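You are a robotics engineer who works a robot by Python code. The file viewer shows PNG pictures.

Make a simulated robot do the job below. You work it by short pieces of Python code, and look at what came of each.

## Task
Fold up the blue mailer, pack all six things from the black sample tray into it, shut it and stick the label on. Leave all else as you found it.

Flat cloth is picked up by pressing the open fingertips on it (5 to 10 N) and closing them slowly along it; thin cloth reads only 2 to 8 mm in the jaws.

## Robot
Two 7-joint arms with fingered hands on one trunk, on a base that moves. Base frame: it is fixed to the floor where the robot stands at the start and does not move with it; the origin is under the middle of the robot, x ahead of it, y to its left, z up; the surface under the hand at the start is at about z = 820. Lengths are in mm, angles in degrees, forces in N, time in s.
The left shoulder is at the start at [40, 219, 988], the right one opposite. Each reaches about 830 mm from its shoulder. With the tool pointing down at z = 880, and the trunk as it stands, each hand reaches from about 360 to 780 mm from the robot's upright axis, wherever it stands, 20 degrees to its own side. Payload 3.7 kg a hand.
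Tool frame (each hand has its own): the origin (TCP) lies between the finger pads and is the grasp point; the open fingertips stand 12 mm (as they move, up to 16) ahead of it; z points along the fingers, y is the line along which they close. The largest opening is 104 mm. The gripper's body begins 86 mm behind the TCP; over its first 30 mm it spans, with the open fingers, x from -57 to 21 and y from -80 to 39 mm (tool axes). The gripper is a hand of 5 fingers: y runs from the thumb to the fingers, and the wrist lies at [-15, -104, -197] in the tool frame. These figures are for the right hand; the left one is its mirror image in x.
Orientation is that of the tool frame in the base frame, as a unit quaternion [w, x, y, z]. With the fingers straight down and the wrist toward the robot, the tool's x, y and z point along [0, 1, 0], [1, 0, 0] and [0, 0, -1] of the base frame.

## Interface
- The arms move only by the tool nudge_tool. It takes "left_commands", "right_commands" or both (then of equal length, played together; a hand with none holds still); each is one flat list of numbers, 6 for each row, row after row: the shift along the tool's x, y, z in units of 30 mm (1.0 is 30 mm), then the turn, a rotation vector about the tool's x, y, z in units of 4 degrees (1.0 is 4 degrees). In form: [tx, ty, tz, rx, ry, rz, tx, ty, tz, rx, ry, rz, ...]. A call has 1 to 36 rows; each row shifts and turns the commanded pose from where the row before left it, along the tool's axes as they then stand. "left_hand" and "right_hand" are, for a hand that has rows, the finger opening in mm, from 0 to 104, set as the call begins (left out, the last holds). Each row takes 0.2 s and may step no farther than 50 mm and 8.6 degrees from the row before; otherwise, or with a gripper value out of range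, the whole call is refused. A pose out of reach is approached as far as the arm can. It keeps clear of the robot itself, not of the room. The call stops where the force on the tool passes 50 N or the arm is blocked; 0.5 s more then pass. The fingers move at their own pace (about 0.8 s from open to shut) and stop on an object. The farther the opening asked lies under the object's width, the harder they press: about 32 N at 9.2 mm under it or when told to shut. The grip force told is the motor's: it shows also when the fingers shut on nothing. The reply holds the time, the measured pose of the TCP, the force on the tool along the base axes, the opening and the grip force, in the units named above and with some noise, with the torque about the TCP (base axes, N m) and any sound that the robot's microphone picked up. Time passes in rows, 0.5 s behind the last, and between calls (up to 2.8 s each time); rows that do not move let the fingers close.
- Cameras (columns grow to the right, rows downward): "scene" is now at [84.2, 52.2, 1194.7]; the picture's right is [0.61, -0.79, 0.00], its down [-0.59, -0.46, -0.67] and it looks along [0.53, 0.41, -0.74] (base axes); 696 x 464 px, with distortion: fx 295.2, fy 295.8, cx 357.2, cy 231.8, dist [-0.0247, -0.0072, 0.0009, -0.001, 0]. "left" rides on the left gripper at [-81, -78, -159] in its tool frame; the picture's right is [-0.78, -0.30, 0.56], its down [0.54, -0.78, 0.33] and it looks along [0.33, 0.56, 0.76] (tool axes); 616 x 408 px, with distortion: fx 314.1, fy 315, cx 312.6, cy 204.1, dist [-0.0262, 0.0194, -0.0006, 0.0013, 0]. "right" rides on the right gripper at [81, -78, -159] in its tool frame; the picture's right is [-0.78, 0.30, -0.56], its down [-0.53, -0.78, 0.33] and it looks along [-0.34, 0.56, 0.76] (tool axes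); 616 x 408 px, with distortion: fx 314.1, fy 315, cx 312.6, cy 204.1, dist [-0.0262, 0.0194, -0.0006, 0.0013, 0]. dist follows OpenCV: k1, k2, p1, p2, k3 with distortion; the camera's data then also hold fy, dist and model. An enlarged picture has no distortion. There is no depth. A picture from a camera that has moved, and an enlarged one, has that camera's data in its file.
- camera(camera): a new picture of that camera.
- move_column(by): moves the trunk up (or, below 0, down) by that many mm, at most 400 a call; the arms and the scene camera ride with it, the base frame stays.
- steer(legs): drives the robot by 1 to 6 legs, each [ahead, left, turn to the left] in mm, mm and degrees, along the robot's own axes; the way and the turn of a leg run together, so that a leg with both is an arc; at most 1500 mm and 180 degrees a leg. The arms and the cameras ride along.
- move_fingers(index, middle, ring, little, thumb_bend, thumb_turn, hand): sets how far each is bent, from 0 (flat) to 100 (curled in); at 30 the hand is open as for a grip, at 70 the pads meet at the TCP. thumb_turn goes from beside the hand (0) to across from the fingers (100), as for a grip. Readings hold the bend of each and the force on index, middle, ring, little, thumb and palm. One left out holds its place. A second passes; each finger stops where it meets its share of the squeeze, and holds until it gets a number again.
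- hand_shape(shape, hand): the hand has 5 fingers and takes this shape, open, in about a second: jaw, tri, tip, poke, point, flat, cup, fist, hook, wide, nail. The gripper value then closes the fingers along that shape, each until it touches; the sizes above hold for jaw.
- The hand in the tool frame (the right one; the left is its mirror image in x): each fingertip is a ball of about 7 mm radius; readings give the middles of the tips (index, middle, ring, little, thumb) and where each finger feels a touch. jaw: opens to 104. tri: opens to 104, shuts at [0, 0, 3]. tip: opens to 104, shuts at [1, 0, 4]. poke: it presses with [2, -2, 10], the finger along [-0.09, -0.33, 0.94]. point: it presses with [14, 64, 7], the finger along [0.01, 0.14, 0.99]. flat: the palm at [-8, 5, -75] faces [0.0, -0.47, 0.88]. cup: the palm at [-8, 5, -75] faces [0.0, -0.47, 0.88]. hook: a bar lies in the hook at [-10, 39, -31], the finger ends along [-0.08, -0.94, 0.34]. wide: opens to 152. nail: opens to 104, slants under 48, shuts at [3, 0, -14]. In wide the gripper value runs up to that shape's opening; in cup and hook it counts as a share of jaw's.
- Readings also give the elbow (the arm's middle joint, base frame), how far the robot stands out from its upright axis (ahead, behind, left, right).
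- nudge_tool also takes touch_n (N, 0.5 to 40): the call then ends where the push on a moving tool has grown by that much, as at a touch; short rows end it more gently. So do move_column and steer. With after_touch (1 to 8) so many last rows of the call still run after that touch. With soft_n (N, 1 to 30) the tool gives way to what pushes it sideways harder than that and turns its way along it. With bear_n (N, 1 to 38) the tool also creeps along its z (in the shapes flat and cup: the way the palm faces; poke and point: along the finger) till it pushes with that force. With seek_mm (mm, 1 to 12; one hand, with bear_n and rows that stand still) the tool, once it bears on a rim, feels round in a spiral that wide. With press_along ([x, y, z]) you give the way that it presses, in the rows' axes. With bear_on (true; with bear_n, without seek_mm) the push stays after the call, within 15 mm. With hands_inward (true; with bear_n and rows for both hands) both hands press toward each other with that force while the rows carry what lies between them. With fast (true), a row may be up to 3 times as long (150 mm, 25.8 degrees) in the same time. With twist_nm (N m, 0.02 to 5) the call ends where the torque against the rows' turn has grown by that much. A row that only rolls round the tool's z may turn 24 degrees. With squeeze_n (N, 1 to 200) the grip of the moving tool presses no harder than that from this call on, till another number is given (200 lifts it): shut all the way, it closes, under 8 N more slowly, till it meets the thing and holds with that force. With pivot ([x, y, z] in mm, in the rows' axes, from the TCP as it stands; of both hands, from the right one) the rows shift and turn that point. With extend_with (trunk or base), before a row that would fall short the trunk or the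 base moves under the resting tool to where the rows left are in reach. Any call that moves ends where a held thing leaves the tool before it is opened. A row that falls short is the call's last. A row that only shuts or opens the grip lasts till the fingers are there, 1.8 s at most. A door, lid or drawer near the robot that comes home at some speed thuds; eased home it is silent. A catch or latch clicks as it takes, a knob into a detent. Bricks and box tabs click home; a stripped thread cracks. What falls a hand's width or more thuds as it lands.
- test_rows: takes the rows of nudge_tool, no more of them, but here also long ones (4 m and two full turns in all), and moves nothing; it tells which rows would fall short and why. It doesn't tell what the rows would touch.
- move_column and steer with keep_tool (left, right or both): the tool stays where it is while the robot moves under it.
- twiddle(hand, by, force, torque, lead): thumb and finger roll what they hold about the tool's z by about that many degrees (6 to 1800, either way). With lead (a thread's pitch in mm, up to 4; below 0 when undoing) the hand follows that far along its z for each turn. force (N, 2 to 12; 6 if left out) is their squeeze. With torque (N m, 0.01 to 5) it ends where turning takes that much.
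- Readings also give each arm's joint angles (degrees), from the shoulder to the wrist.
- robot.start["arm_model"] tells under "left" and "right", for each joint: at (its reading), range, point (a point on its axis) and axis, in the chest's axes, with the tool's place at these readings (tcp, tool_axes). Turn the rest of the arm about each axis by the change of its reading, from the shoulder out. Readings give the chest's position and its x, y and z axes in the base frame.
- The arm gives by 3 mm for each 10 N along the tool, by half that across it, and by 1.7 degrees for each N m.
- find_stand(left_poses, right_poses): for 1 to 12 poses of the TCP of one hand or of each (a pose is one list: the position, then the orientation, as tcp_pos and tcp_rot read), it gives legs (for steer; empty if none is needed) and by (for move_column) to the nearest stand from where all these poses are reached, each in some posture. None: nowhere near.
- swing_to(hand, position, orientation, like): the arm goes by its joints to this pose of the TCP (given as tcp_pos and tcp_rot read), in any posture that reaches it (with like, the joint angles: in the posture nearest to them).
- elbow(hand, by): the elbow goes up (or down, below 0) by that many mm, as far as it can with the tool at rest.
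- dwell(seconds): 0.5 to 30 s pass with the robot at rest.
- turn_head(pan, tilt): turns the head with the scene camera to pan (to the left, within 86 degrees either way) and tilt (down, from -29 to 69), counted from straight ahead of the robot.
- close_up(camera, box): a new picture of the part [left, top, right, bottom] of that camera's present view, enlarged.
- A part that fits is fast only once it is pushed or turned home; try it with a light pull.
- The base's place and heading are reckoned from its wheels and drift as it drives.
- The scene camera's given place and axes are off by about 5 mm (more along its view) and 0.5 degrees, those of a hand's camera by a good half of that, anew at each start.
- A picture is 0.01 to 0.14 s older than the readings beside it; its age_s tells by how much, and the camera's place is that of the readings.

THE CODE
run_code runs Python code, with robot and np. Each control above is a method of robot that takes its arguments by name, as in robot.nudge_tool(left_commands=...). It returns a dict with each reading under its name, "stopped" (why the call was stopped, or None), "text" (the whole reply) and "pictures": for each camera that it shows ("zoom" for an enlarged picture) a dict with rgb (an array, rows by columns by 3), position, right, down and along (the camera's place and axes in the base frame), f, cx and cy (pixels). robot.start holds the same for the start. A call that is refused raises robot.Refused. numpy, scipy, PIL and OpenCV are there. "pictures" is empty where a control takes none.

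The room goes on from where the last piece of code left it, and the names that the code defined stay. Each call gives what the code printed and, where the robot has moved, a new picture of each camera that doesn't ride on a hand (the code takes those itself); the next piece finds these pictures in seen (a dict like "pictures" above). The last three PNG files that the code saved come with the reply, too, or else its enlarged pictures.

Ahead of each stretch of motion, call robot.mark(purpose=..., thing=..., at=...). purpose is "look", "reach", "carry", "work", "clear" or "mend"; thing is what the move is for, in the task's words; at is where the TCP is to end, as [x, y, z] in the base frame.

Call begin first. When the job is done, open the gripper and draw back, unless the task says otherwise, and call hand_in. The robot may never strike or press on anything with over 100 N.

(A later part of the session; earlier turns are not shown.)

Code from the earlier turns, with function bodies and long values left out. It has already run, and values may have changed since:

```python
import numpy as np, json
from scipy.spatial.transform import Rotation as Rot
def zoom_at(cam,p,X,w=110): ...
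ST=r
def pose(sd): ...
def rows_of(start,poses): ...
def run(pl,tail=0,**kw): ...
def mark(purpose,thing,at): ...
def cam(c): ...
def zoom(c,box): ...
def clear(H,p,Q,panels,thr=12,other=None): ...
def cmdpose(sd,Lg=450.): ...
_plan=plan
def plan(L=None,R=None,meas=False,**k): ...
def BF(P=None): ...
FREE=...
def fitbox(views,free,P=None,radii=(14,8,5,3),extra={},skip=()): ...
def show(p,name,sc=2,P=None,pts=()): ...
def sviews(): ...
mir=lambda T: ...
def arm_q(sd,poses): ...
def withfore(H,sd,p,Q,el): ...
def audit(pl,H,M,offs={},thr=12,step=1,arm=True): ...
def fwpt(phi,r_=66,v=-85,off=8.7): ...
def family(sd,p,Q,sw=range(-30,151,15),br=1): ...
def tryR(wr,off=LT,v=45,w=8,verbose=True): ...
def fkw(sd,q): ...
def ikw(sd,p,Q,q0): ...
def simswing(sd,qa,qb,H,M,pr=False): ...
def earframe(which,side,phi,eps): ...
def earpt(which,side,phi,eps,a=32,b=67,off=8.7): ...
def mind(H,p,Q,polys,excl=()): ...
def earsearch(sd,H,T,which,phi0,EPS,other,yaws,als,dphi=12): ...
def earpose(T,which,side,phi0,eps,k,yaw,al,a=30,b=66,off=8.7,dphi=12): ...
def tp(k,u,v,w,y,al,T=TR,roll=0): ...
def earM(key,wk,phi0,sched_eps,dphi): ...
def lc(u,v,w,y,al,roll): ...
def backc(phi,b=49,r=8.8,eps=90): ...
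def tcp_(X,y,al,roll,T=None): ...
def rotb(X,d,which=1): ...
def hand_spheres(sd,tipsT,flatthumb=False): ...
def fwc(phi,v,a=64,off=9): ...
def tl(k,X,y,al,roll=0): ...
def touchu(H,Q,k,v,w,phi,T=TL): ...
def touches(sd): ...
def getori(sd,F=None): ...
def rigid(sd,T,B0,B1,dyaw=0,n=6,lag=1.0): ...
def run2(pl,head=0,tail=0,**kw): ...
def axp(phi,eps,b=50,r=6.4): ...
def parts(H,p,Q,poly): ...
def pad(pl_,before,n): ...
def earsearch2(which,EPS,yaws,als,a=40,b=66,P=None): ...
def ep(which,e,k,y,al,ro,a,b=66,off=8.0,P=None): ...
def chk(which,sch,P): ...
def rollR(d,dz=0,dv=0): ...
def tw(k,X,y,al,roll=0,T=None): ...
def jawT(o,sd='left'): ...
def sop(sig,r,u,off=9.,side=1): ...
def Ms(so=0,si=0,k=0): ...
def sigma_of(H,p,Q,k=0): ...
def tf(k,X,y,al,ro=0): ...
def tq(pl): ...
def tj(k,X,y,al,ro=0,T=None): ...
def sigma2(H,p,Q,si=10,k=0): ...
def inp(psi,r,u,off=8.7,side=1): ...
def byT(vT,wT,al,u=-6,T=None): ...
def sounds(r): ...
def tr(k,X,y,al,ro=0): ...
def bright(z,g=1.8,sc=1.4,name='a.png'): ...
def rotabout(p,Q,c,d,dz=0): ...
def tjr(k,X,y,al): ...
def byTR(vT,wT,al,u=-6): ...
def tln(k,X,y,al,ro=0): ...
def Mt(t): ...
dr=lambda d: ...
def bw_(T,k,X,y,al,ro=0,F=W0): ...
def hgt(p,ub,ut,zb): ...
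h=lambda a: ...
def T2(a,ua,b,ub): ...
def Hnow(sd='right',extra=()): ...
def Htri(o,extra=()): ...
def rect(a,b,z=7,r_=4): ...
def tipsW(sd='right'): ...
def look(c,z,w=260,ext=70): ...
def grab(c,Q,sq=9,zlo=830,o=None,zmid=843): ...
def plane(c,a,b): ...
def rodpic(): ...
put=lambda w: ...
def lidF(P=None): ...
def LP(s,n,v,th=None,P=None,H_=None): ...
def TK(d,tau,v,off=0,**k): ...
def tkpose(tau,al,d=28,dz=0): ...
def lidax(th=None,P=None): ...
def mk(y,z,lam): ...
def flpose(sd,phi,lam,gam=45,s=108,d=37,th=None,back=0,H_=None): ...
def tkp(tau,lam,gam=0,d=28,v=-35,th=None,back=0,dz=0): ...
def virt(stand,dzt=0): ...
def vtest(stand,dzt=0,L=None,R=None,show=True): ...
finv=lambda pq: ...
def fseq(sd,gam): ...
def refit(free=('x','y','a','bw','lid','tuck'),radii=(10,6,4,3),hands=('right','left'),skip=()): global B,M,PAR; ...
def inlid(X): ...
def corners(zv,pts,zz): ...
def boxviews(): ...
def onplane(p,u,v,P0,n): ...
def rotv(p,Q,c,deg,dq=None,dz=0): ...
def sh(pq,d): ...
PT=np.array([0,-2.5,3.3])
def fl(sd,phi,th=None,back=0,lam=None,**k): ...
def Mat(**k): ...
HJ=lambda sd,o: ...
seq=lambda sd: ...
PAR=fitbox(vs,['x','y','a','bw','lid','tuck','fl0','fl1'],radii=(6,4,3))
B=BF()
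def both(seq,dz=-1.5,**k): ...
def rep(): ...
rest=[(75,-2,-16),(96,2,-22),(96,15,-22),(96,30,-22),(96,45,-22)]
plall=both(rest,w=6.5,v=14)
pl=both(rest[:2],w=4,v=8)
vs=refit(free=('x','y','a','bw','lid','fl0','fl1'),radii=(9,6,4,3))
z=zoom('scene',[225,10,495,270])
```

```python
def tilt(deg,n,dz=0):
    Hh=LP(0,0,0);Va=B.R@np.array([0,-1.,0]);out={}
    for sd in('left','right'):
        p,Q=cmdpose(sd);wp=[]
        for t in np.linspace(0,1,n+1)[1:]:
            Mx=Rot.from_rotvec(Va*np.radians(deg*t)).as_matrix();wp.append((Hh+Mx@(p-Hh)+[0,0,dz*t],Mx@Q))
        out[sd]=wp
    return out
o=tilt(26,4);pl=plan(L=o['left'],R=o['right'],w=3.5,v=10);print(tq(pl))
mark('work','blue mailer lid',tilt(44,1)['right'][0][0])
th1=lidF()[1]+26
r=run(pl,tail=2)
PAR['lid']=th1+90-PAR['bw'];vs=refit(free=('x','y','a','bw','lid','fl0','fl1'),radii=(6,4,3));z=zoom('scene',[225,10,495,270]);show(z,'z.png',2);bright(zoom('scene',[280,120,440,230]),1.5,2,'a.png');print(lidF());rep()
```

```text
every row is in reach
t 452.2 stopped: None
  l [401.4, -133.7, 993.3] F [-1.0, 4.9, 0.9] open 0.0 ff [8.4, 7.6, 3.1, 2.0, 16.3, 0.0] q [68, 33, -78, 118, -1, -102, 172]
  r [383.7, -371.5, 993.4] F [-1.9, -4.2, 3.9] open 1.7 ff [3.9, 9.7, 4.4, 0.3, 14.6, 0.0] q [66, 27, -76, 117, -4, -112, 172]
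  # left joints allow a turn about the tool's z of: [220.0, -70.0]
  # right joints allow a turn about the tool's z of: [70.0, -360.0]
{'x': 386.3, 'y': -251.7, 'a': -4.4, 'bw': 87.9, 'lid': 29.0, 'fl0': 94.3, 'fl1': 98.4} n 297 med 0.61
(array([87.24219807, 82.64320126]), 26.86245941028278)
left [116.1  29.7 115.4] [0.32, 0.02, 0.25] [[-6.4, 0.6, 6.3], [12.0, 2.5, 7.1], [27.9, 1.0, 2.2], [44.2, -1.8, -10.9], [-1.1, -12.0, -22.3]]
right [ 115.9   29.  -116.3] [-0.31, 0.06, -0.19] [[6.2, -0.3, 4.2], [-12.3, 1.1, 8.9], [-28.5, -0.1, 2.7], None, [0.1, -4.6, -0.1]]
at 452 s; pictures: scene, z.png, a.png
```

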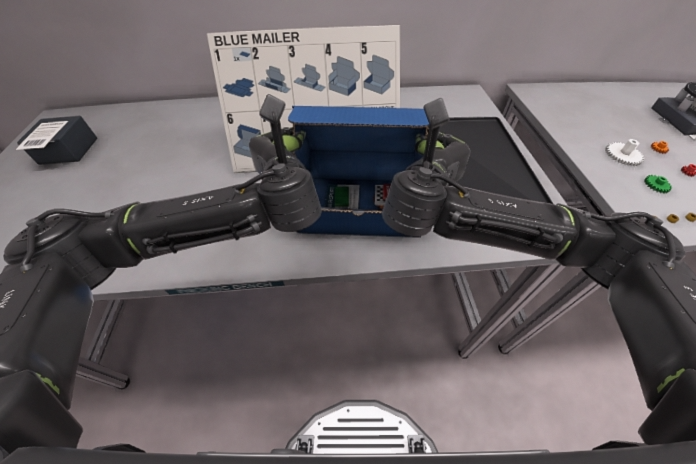

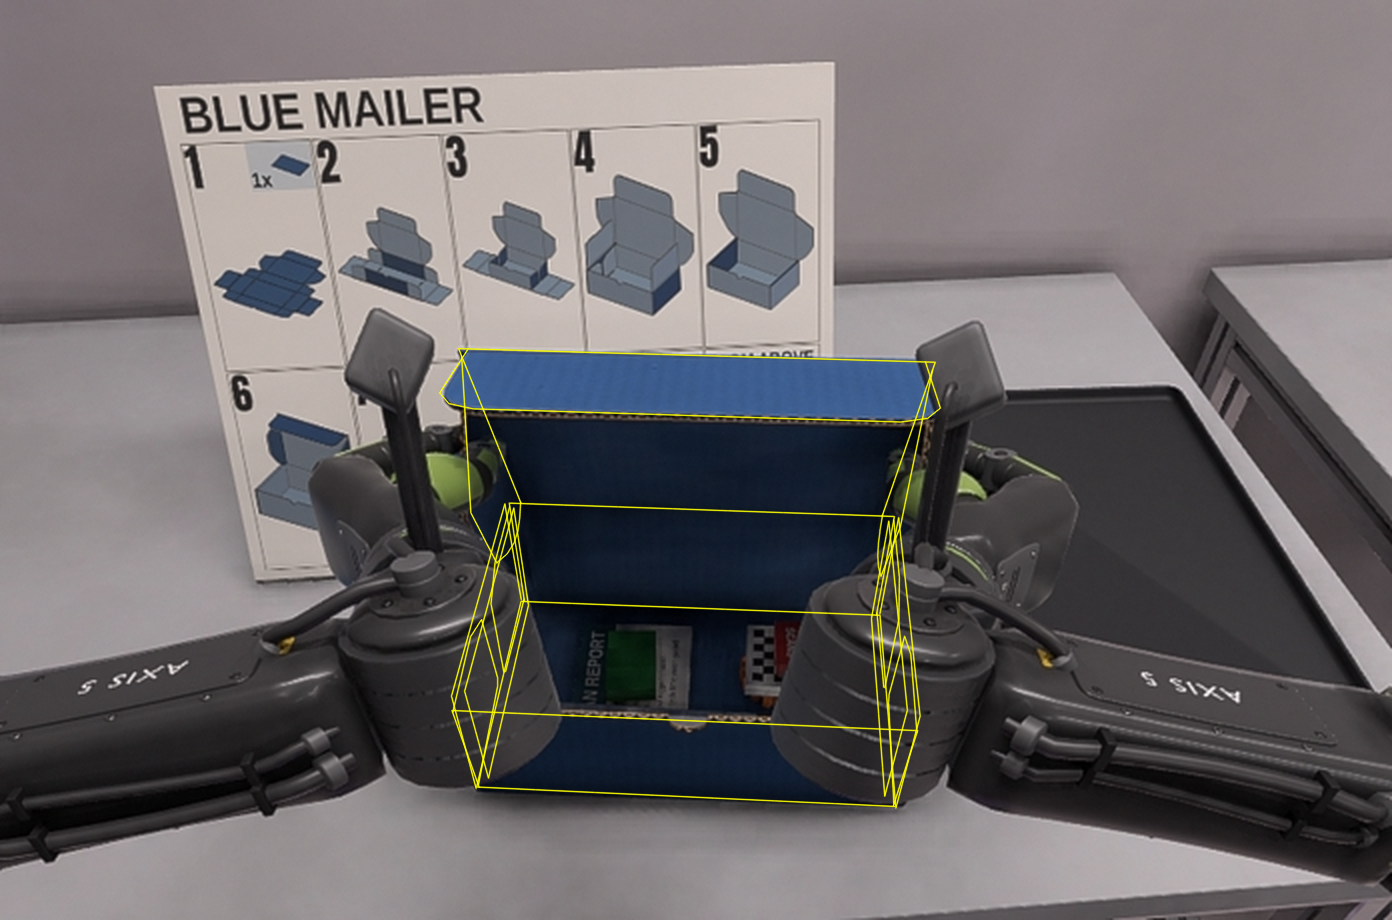

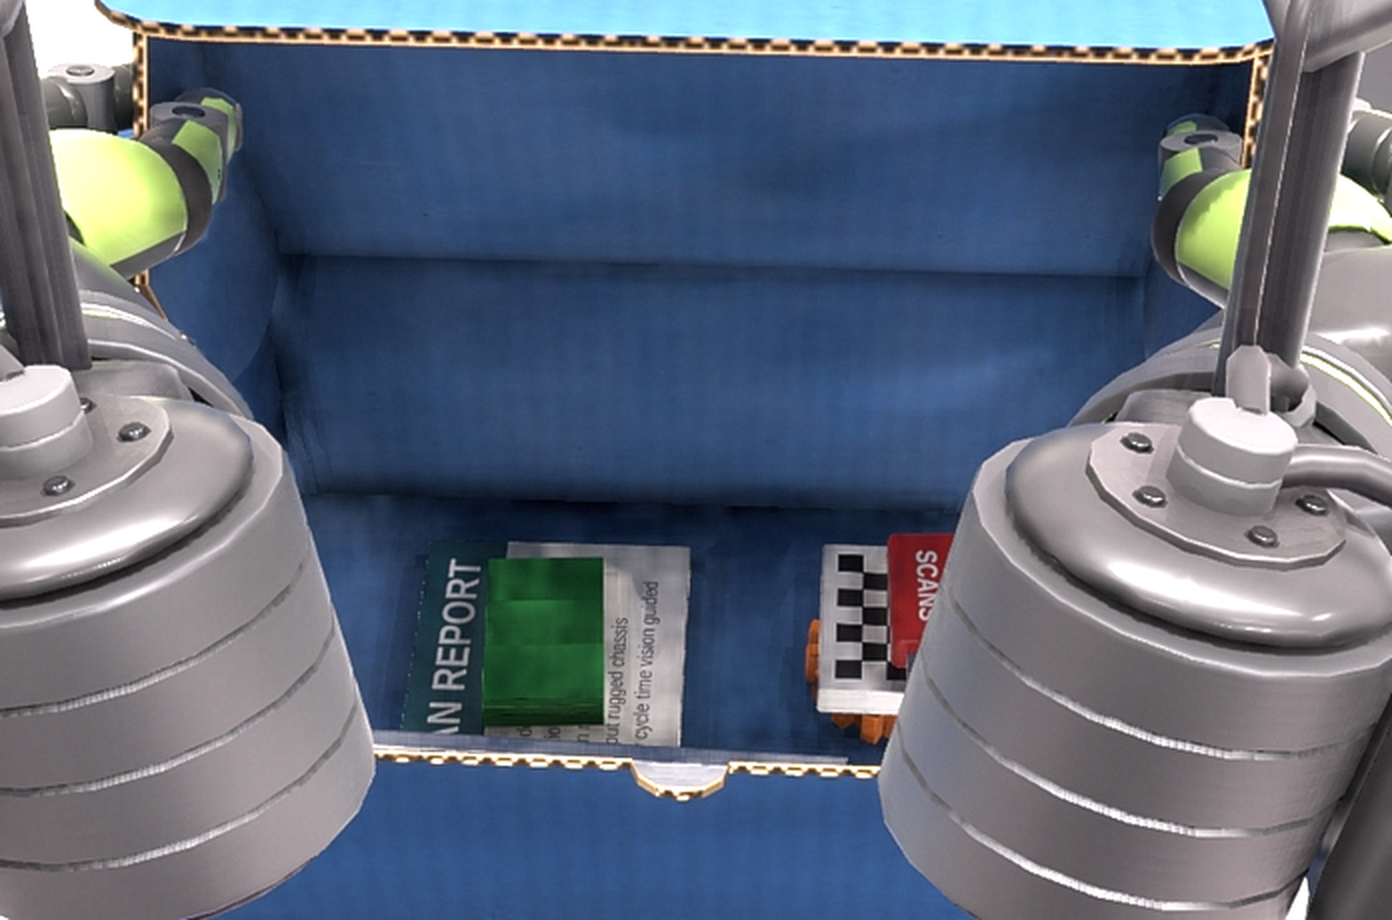

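```python
PAR['fl0']=PAR['fl1']=92.5
o=tilt(19,3,dz=-.5);pl=plan(L=o['left'],R=o['right'],w=3.5,v=10);print(tq(pl))
th1=lidF()[1]+19
m=Mat(th=th1);m2={k:v for k,v in m.items() if k not in('fl0','fl1')}
for sd in pl: print(clear(Hnow(sd),*pl[sd][1][-1],m2,25))
r=run(pl,tail=2)
PAR['lid']=th1+90-PAR['bw'];vs=refit(free=('x','y','a','bw','lid','tuck'),radii=(6,4,3));z=zoom('scene',[225,60,495,270]);show(z,'z.png',2);show(vs[-2],'r.png',1.5);show(vs[-1],'l.png',1.5);print(lidF());rep()
```

```text
every row is in reach
fw:palm 12; lid:index 15; fe0:little 3; so0:little 3; si0:little 4
fw:palm 12; lid:index 16; fe1:little 5; so1:little 4; si1:little 6
t 454.1 stopped: None
  l [378.7, -133.5, 961.2] F [1.4, 3.8, 0.0] open 0.0 ff [8.4, 5.7, 2.8, 2.7, 15.6, 0.0] q [40, 30, -66, 117, -42, -89, 172]
  r [358.8, -370.3, 962.2] F [-0.9, -3.0, 1.1] open 1.9 ff [3.6, 8.1, 5.1, 0.3, 14.3, 0.0] q [42, 26, -71, 115, -44, -101, 172]
  # left joints allow a turn about the tool's z of: [360.0, -100.0]
  # right joints allow a turn about the tool's z of: [80.0, -360.0]
{'x': 389.3, 'y': -254.6, 'a': -4.3, 'bw': 94.6, 'lid': 38.7, 'tuck': 59.6} n 292 med 0.36
(array([77.64658191, 82.43609242]), 43.318444193630626)
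left [108.2  28.6 116.6] [0.2, 0.0, 0.25] [[-7.0, 0.5, 6.3], [10.5, 1.1, 5.9], [28.1, 1.0, 1.7], [42.9, -2.5, -10.9], [-1.2, -11.1, -22.1]]
right [ 110.2   29.2 -114.4] [-0.24, 0.1, -0.31] [[6.0, -0.3, 5.2], [-13.3, 1.5, 8.7], [-28.0, 0.2, 2.3], None, [1.3, -5.5, -0.4]]
at 454 s; pictures: scene, z.png, r.png, l.png
```

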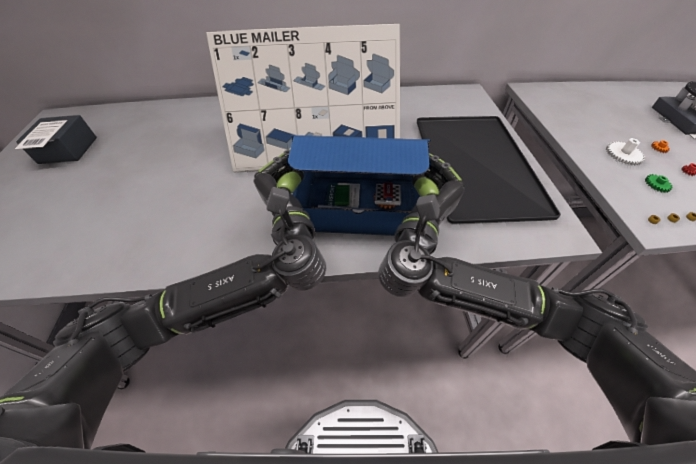

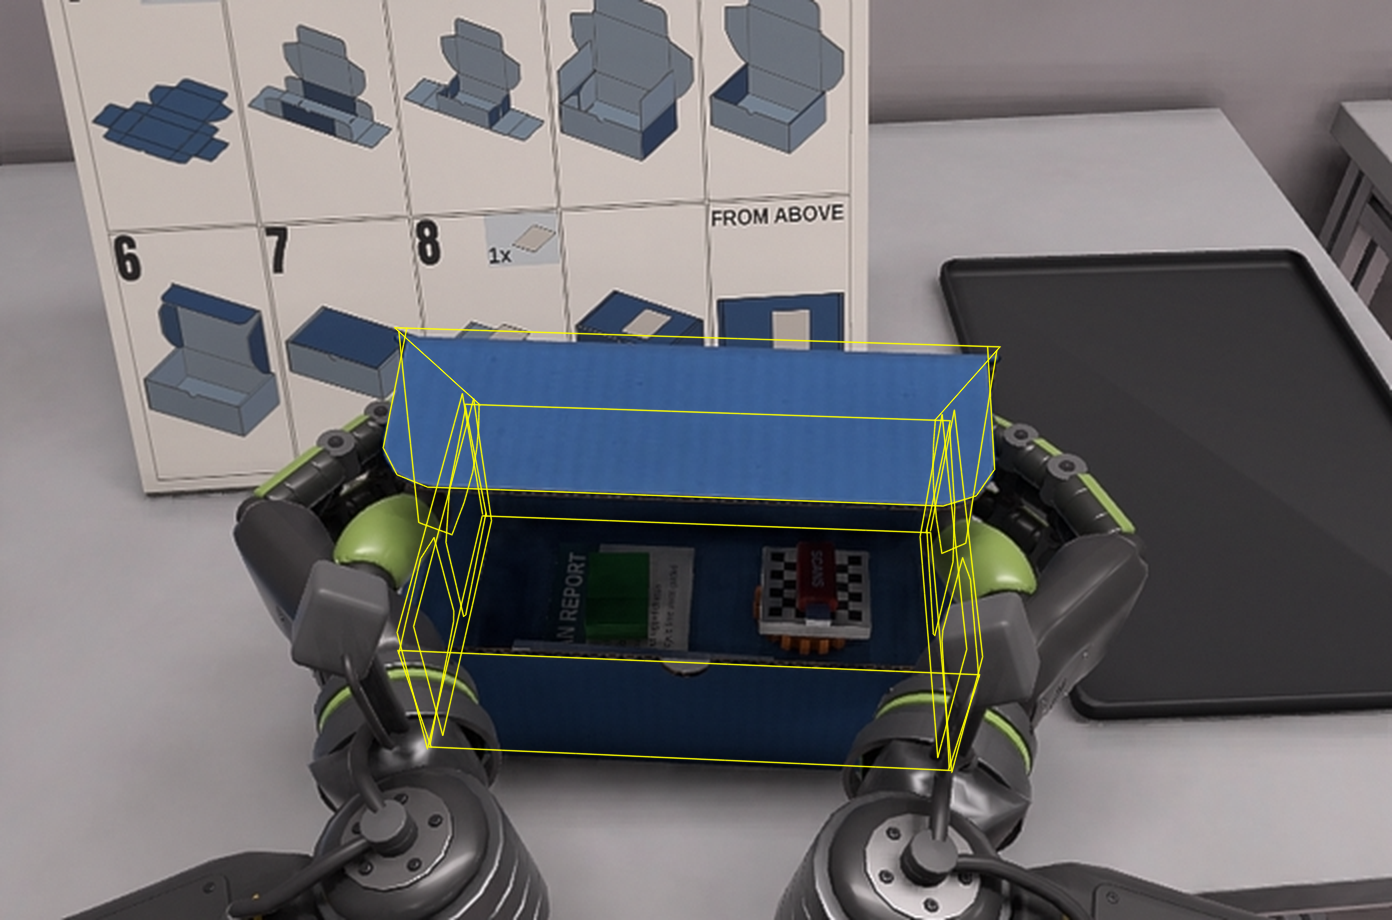

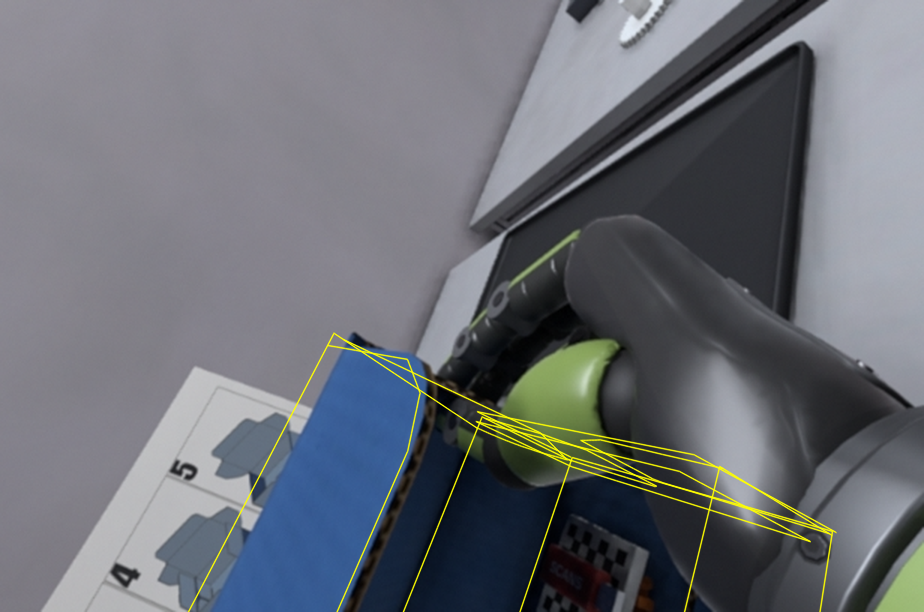

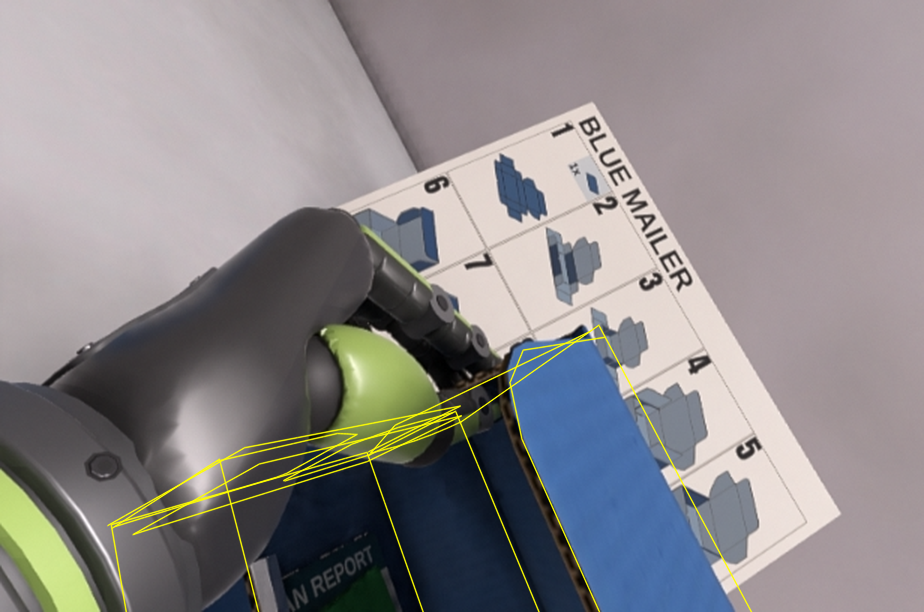

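```python
PAR.update(x=386.3,y=-251.7,a=-4.4,bw=87.9,lid=48.1,tuck=53,fl0=90,fl1=90);B=BF()
def slerpQ(Qa,Qb,t): return Rot.from_rotvec(t*Rot.from_matrix(Qb@Qa.T).as_rotvec()).as_matrix()@Qa
pR,QR=cmdpose('right');pL,QL=cmdpose('left');print(B.inv(pR),B.inv(pL))
bv=lambda *a:B.R@np.array(a,float)
QRh=B.r(0,-8);QLv=B.r(-80,18)
wR=[(pR+bv(-30,0,3),QR),(pR+bv(-58,-6,7),QR),(B.p(-82,-170,165),slerpQ(QR,QRh,.18)),(B.p(-80,-195,225),slerpQ(QR,QRh,.5)),(B.p(-62,-110,285),slerpQ(QR,QRh,.82)),(B.p(-48,0,272),QRh)]
wL=[(pL+bv(-30,0,3),QL),(pL+bv(-58,6,7),QL),(B.p(-82,170,165),slerpQ(QL,QLv,.15)),(B.p(-75,235,195),slerpQ(QL,QLv,.5)),(B.p(-35,285,200),QLv)]
pl1=plan(L=wL[:2],R=wR[:2],v=22,ease=False)
pl2=_plan(L=wL[2:],R=wR[2:],v=36,w=7.5,start={sd:pl1[sd][1][-1] for sd in pl1})
plj={sd:(pl1[sd][0],pl1[sd][1]+pl2[sd][1]) for sd in pl1}
audit(plj,{'right':HJ('right',42),'left':HJ('left',42)},Mat(),thr=18);print(tq(plj))
for th in(38,30):
    print(th,min(mind(HJ('right',42),*x,{k:v for k,v in Mat(th=th).items() if k in('tuck','lid')}) for x in plj['right'][1]))
```

```text
[ -17.88227813 -117.65367237  140.87070099] [-17.30238283 116.33713332 141.30192771]
0  l [-37 116 143] r337 fe0:little 17; fl0:middle 16; so0:little 15 | r [ -37 -117  143] r346 fe1:little 17; fl1:middle 17; so1:little 16 |
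1  l [-56 117 145] r319 fl0:middle 17; so0:little 18 | r [ -57 -119  145] r330  |
2  l [-75 122 148] r301  | r [ -76 -124  148] r313  |
3  l [-77 130 151] r295  | r [ -77 -131  149] r302  |
4  l [-79 144 156] r285  | r [ -79 -144  153] r281  |
5  l [-81 160 161] r280  | r [ -81 -158  157] r259  |
6  l [-82 172 166] r280  | r [ -82 -168  163] r242  |
7  l [-83 184 171] r285  | r [ -82 -174  170] r230 IK7  |
8  l [-82 194 176] r295  | r [ -81 -180  178] r221 IK16  |
9  l [-81 204 182] r308  | r [ -81 -185  187] r217 IK21  |
10  l [-80 213 186] r324  | r [ -80 -189  197] r216 IK21  |
11  l [-79 221 190] r342  | r [ -80 -193  207] r221 IK15  |
12  l [-77 228 193] r361  | r [ -80 -195  218] r229 IK7  |
13  l [-75 235 195] r381  | r [ -80 -195  227] r241  |
14  l [-73 241 196] r401  | r [ -79 -190  238] r257  |
15  l [-70 247 197] r421  | r [ -77 -180  250] r277  |
16  l [-67 253 197] r441  | r [ -73 -166  262] r301  |
17  l [-64 259 198] r460  | r [ -70 -150  273] r326  |
18  l [-60 264 199] r478  | r [ -66 -132  281] r352  |
19  l [-56 269 199] r495  | r [ -63 -114  285] r377  |
20  l [-52 274 199] r511  | r [-59 -91 285] r403  |
21  l [-47 278 200] r525  | r [-55 -63 283] r430  |
22  l [-42 281 200] r538  | r [-52 -36 280] r457  |
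23  l [-37 284 200] r548  | r [-49 -12 275] r478  |
24  l [-35 285 200] r553  | r [-48   0 272] r489  |
left [ 72.  43. -32.  58. -72. 102. 116.]
right [ 105.   11.  -74.   81.   73. -103.   70.]
right hand would fall short: row 9, 10, 11, 12, 13, 14, 15, 16, 17 (row 9: joint 4 at its end (1 is at the shoulder); short by 7.0 mm and 4.0 degrees; another posture of the arm reaches the last pose; with extend_with the robot looks for a place from which the rows are in reach)
38 (np.float64(44.69727042809713), 'tuck:middle')
30 (np.float64(28.393841294469453), 'tuck:middle')
at 454 s; pictures: scene
```

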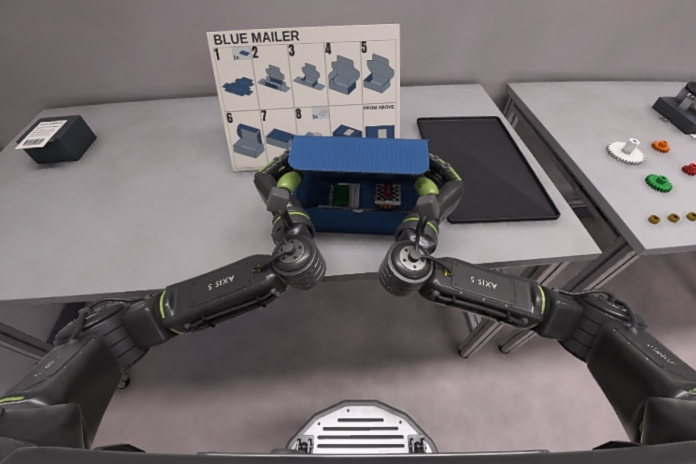

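```python
QLv=fl('left',50,th=20,lam=-8)[1]
wR=[(pR+bv(-30,0,3),QR),(pR+bv(-56,-8,7),QR),(B.p(-66,-168,158),slerpQ(QR,QRh,.08)),(B.p(-15,-205,195),slerpQ(QR,QRh,.36)),(B.p(-8,-175,262),slerpQ(QR,QRh,.66)),(B.p(-32,-75,282),slerpQ(QR,QRh,.9)),(B.p(-46,0,268),QRh)]
wL=[(pL+bv(-30,0,3),QL),(pL+bv(-56,8,7),QL),(B.p(-74,170,160),slerpQ(QL,QLv,.15)),(B.p(-70,270,195),QLv)]
pl1=plan(L=wL[:2],R=wR[:2],v=24,ease=False)
pl2=_plan(L=wL[2:],R=wR[2:],v=38,w=7.8,start={sd:pl1[sd][1][-1] for sd in pl1})
plj={sd:(pl1[sd][0],pl1[sd][1]+pl2[sd][1]) for sd in pl1}
audit(plj,{'right':HJ('right',42),'left':HJ('left',42)},Mat(),thr=18);print(tq(plj))
for th in(38,30):
    print(th,min(mind(HJ('right',42),*x,{k:v for k,v in Mat(th=th).items() if k in('tuck','lid','fl1')}) for x in plj['right'][1][3:]))
```

```text
0  l [-36 116 143] r337 fe0:little 17; fl0:middle 16; so0:little 15 | r [ -37 -117  143] r346 fe1:little 17; fl1:middle 17; so1:little 15 |
1  l [-56 118 145] r320 fl0:middle 17 | r [ -56 -119  145] r331  |
2  l [-73 124 148] r302  | r [ -74 -126  148] r313  |
3  l [-73 131 150] r298  | r [ -72 -142  151] r297  |
4  l [-74 143 153] r289  | r [ -66 -169  158] r273  |
5  l [-74 157 156] r280  | r [ -55 -183  166] r261  |
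6  l [-74 171 160] r273  | r [ -40 -194  174] r261  |
7  l [-74 181 163] r266  | r [ -25 -202  183] r269  |
8  l [-74 190 166] r261  | r [ -16 -205  193] r279  |
9  l [-74 200 169] r257  | r [ -12 -204  206] r289  |
10  l [-74 209 172] r255  | r [ -10 -199  223] r303  |
11  l [-73 218 175] r255  | r [  -8 -191  240] r323  |
12  l [-73 226 178] r255  | r [  -8 -182  255] r345  |
13  l [-73 234 180] r258  | r [  -9 -171  265] r367  |
14  l [-72 242 183] r261  | r [ -14 -148  272] r388  |
15  l [-72 249 186] r265  | r [ -22 -116  279] r411  |
16  l [-71 256 189] r270  | r [-30 -83 282] r436  |
17  l [-71 263 191] r276  | r [-37 -48 280] r459  |
18  l [-70 268 194] r282  | r [-43 -16 273] r479  |
19  l [-70 270 195] r285  | r [-46   0 268] r489  |
left [ 50.  84. -53. 132.  22. -45. 134.]
right [ 101.   10.  -69.   81.   68. -106.   68.]
every row is in reach
38 (np.float64(21.00589696351273), 'fl1:thumb')
30 (np.float64(24.66739537471446), 'tuck:middle')
at 454 s; pictures: scene
```

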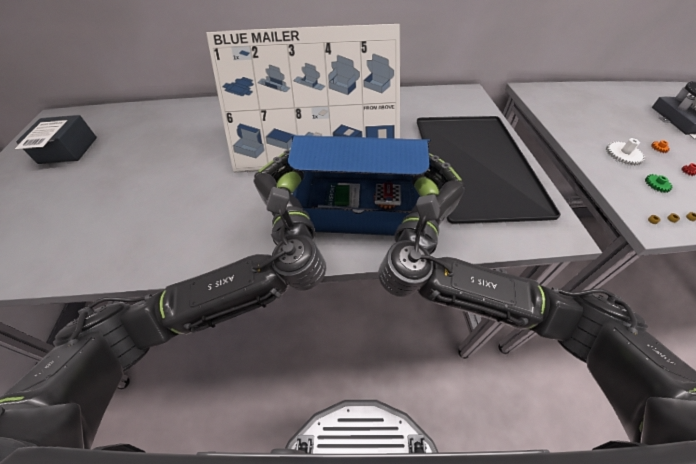

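```python
import inspect
for sd in plj:
    print(sd, len(plj[sd][1]))
    for p,Q in plj[sd][1]:
        print(np.round(B.inv(p)), np.round(getori(sd,B) if False else Rotation.from_matrix(B.R.T@Q).as_euler('zyx',degrees=True)) if 'Rotation' in globals() else '')
print(ST['text'])
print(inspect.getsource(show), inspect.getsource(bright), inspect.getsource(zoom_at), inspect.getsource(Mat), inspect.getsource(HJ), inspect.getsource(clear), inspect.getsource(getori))
z=zoom('scene',[230,10,490,270]);show(z,'a.png',1)
c=cam('right');show(c,'b.png',2)
c=cam('left');show(c,'c.png',2)
```

```text
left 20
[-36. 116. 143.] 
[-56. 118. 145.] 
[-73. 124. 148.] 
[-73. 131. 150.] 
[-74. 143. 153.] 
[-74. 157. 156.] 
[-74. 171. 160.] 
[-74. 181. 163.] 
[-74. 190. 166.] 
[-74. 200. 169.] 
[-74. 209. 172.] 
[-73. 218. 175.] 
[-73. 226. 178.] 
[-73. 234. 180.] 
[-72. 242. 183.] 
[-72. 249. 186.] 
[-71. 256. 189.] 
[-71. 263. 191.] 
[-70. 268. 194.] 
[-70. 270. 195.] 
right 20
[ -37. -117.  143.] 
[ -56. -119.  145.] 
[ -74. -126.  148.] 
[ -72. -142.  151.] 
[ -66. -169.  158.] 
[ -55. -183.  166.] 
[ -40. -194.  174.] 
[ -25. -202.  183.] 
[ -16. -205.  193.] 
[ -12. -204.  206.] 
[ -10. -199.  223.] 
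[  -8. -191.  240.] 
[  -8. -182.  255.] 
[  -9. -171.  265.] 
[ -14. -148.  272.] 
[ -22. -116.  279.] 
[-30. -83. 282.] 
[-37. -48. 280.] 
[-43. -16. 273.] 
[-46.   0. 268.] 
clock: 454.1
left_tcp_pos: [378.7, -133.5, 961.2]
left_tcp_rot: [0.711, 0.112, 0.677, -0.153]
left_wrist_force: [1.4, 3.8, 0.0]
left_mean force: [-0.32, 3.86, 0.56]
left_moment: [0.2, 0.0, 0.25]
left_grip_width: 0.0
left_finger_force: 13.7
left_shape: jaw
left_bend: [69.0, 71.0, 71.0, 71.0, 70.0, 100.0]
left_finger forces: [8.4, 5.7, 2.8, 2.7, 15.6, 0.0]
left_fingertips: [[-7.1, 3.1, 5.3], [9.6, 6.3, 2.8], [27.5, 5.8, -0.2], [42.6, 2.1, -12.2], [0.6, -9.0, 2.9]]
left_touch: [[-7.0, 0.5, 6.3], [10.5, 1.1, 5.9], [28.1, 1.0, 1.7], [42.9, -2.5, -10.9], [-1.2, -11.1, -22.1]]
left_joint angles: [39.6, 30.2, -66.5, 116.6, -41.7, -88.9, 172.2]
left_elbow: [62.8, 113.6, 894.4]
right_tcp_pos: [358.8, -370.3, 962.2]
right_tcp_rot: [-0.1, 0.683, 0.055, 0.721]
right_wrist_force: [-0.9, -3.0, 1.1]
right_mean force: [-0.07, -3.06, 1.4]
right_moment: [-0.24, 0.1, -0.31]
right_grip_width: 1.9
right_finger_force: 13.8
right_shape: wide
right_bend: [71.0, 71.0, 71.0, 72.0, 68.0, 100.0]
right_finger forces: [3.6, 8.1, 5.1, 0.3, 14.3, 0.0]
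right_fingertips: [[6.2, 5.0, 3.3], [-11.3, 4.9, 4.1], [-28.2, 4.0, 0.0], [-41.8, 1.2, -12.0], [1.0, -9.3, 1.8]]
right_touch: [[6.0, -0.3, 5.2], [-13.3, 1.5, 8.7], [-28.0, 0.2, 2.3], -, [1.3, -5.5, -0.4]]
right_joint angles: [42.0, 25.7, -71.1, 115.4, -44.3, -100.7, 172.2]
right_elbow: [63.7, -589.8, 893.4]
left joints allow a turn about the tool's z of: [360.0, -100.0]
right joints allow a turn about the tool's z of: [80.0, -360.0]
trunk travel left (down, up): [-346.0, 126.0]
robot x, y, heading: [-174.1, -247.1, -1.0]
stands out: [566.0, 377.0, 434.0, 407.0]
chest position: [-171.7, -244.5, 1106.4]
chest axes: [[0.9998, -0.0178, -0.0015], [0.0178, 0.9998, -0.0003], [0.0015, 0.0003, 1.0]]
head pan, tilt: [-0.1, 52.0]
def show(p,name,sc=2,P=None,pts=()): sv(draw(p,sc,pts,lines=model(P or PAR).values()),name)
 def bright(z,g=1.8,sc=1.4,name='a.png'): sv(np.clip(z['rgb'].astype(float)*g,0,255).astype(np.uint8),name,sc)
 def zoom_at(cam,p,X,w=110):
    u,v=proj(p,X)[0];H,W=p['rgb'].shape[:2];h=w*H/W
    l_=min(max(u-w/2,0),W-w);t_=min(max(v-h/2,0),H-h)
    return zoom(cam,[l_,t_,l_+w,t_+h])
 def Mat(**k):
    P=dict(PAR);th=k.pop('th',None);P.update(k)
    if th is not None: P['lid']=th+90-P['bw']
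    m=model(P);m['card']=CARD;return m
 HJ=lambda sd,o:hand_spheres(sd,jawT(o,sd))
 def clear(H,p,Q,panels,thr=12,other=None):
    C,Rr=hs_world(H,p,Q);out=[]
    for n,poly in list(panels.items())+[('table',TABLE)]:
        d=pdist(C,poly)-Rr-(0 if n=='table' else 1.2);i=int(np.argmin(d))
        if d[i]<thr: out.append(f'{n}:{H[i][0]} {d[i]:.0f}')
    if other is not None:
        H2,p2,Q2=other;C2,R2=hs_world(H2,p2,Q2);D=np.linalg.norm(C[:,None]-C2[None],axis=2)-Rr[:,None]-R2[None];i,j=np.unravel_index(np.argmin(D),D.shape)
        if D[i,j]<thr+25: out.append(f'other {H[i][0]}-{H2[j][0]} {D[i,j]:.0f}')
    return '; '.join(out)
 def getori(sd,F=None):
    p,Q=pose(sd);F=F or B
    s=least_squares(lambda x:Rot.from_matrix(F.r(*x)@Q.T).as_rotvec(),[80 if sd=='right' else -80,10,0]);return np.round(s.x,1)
at 454 s; pictures: a.png, b.png, c.png
```

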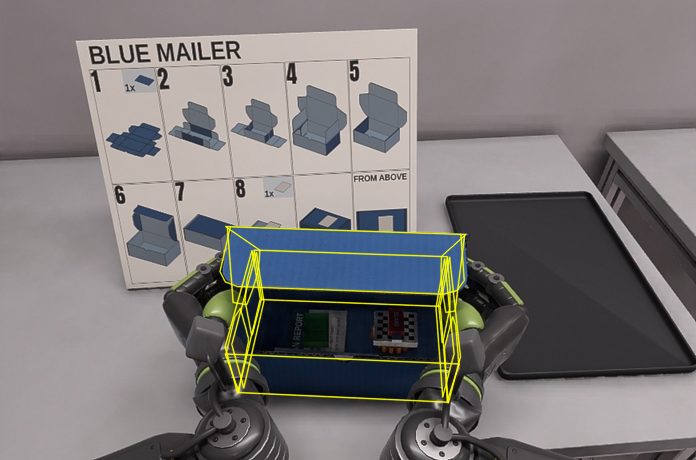

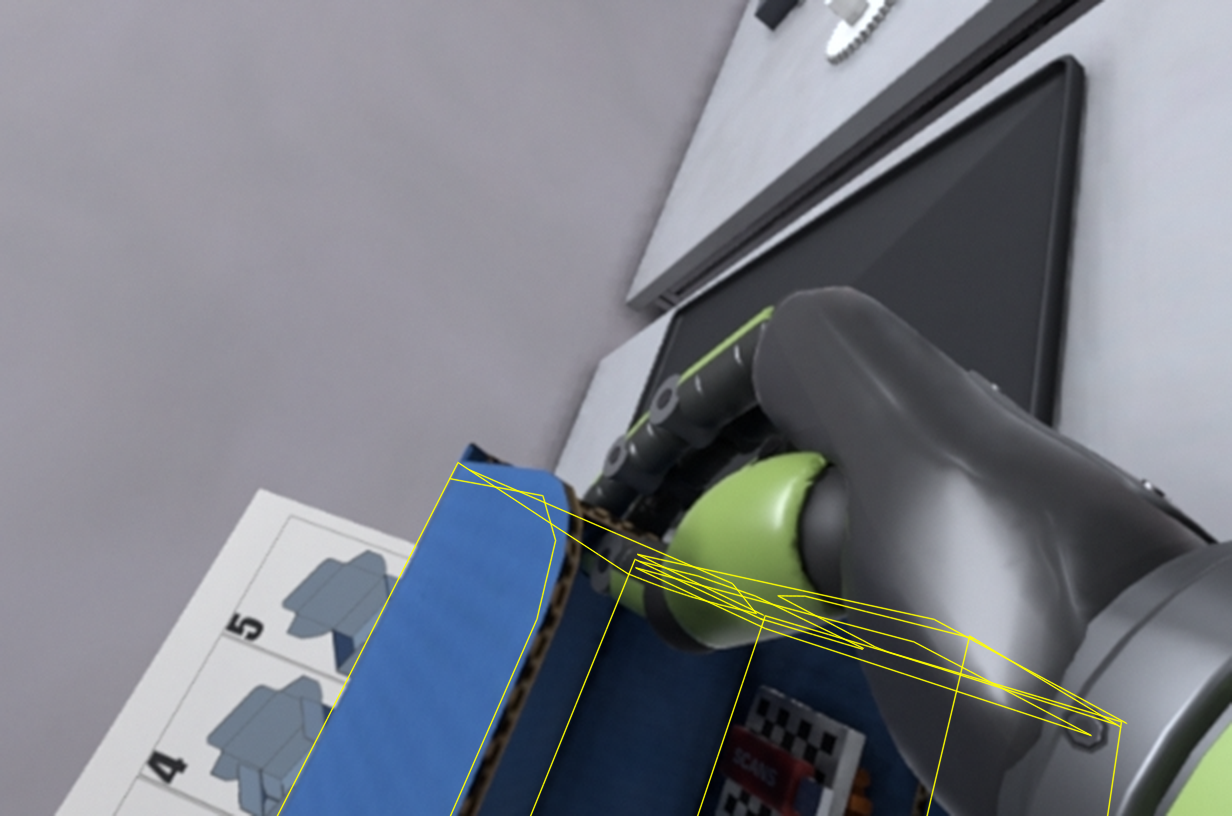

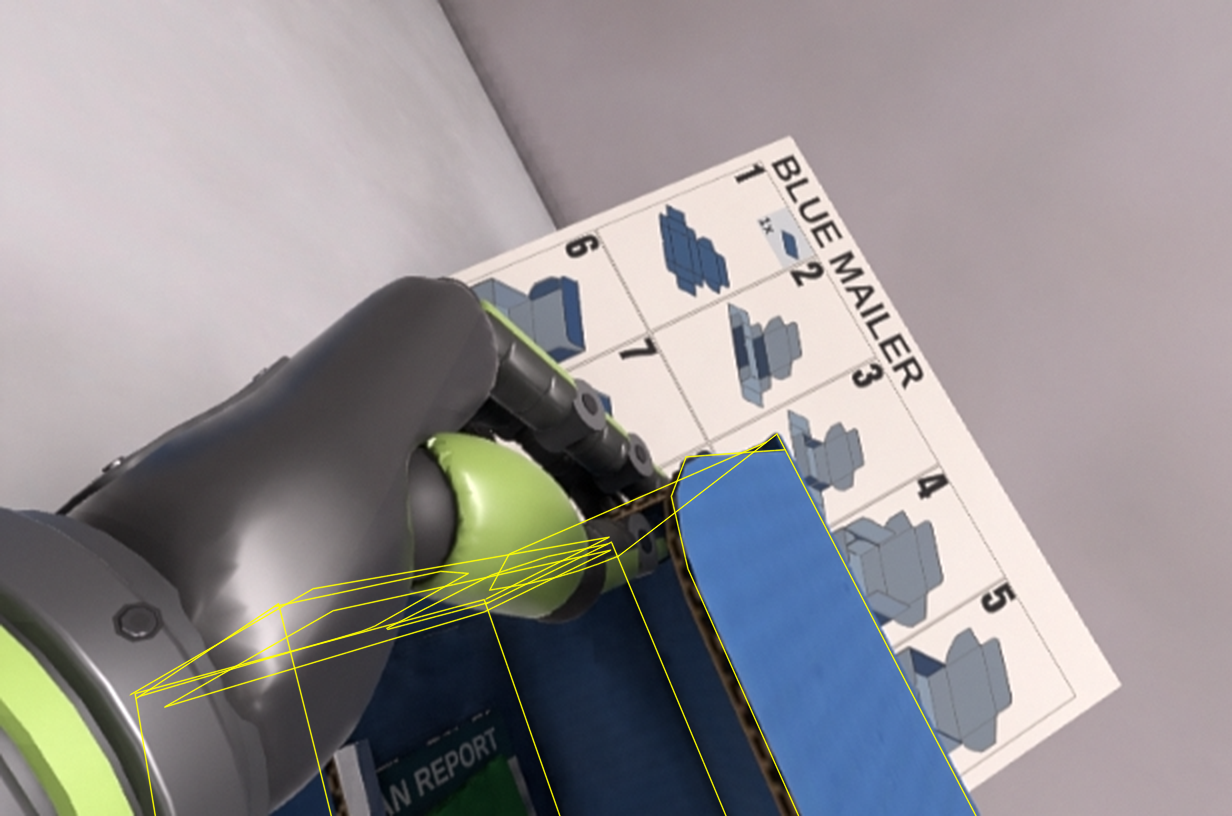

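```python
mark('reach','the lid and its tuck flap of the blue mailer',plj['right'][1][-1][0])
r=run2(plj,head=2,left_hand=42,right_hand=42)
z=zoom('scene',[230,10,490,270]);show(z,'a.png',1)
c=cam('right');show(c,'b.png',2)
c=cam('left');show(c,'c.png',2)
```

```text
t 460.0 stopped: None
  l [337.9, 22.9, 1015.1] F [-0.2, 0.1, -0.6] open 42.1 ff [0.0, 0.0, 0.0, 0.0, 0.0, 0.0] q [30, 81, -31, 132, 24, -47, 128]
  r [335.9, -250.4, 1087.9] F [0.0, -0.1, 0.3] open 42.0 ff [0.1, 0.0, 0.1, 0.1, 0.1, 0.0] q [106, 12, -75, 83, 75, -102, 70]
  # left joints allow a turn about the tool's z of: [30.0, -90.0]
  # right joints allow a turn about the tool's z of: [70.0, -120.0]
at 460 s; pictures: scene, a.png, b.png, c.png
```

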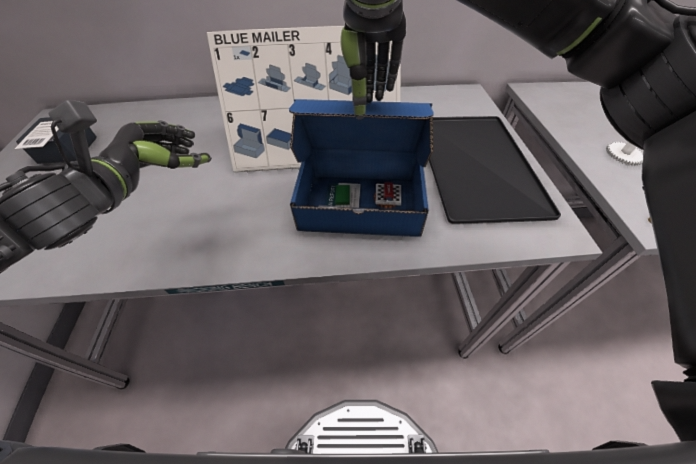

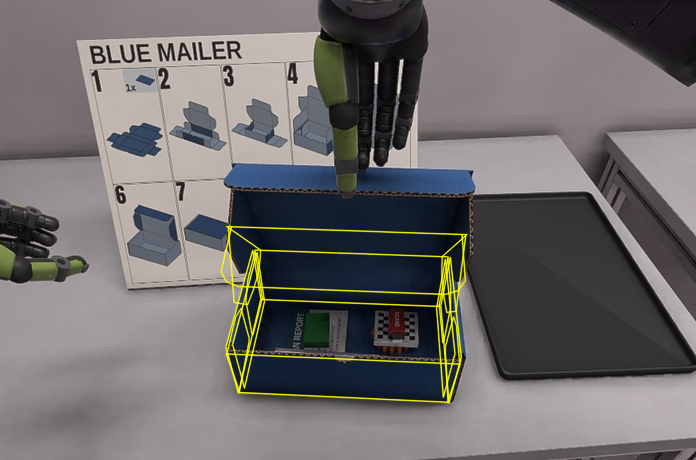

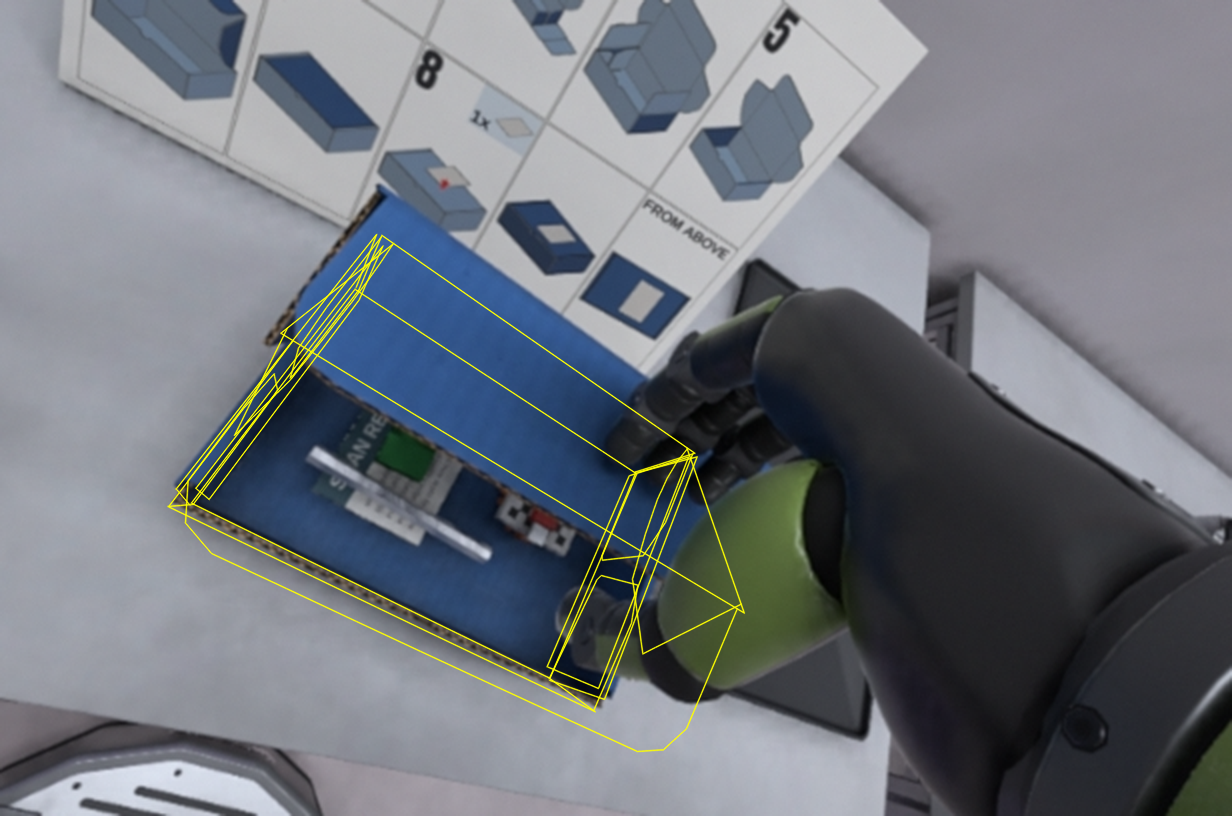

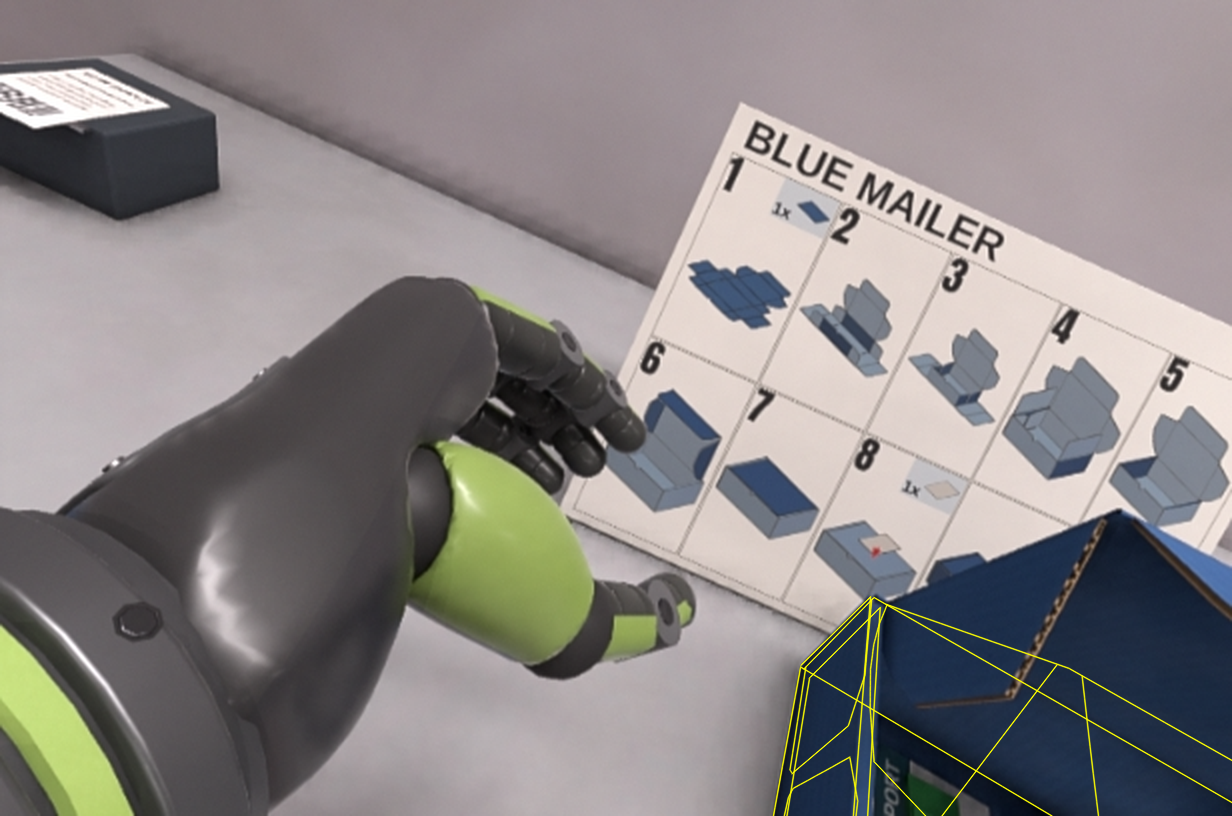

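```python
vs=boxviews()+[cam('right'),cam('left')]
print(FREE)
P0=dict(PAR);P0.update(lid=26,tuck=53,fl0=88,fl1=88)
P1=fitbox(vs,['x','y','a','lid','tuck','fl0','fl1'],P=P0,radii=(10,6,4,3))
show(vs[-2],'b.png',2,P=P1);show(vs[-1],'c.png',2,P=P1)
z=zoom('scene',[270,80,460,250]);show(z,'a.png',2,P=P1)
```

```text
{'fw': [1], 'tuck': range(0, 7), 'fe0': range(0, 5), 'fe1': range(0, 5), 'be0': range(0, 5), 'be1': range(0, 5), 'fl0': range(0, 7), 'fl1': range(0, 7), 'so0': [0, 2], 'so1': [0, 2], 'si0': range(0, 3), 'si1': range(0, 3)}
{'x': 392.2, 'y': -255.1, 'a': -4.1, 'lid': 28.3, 'tuck': 47.8, 'fl0': 86.3, 'fl1': 86.6} n 618 med 0.5
at 460 s; pictures: b.png, c.png, a.png
```

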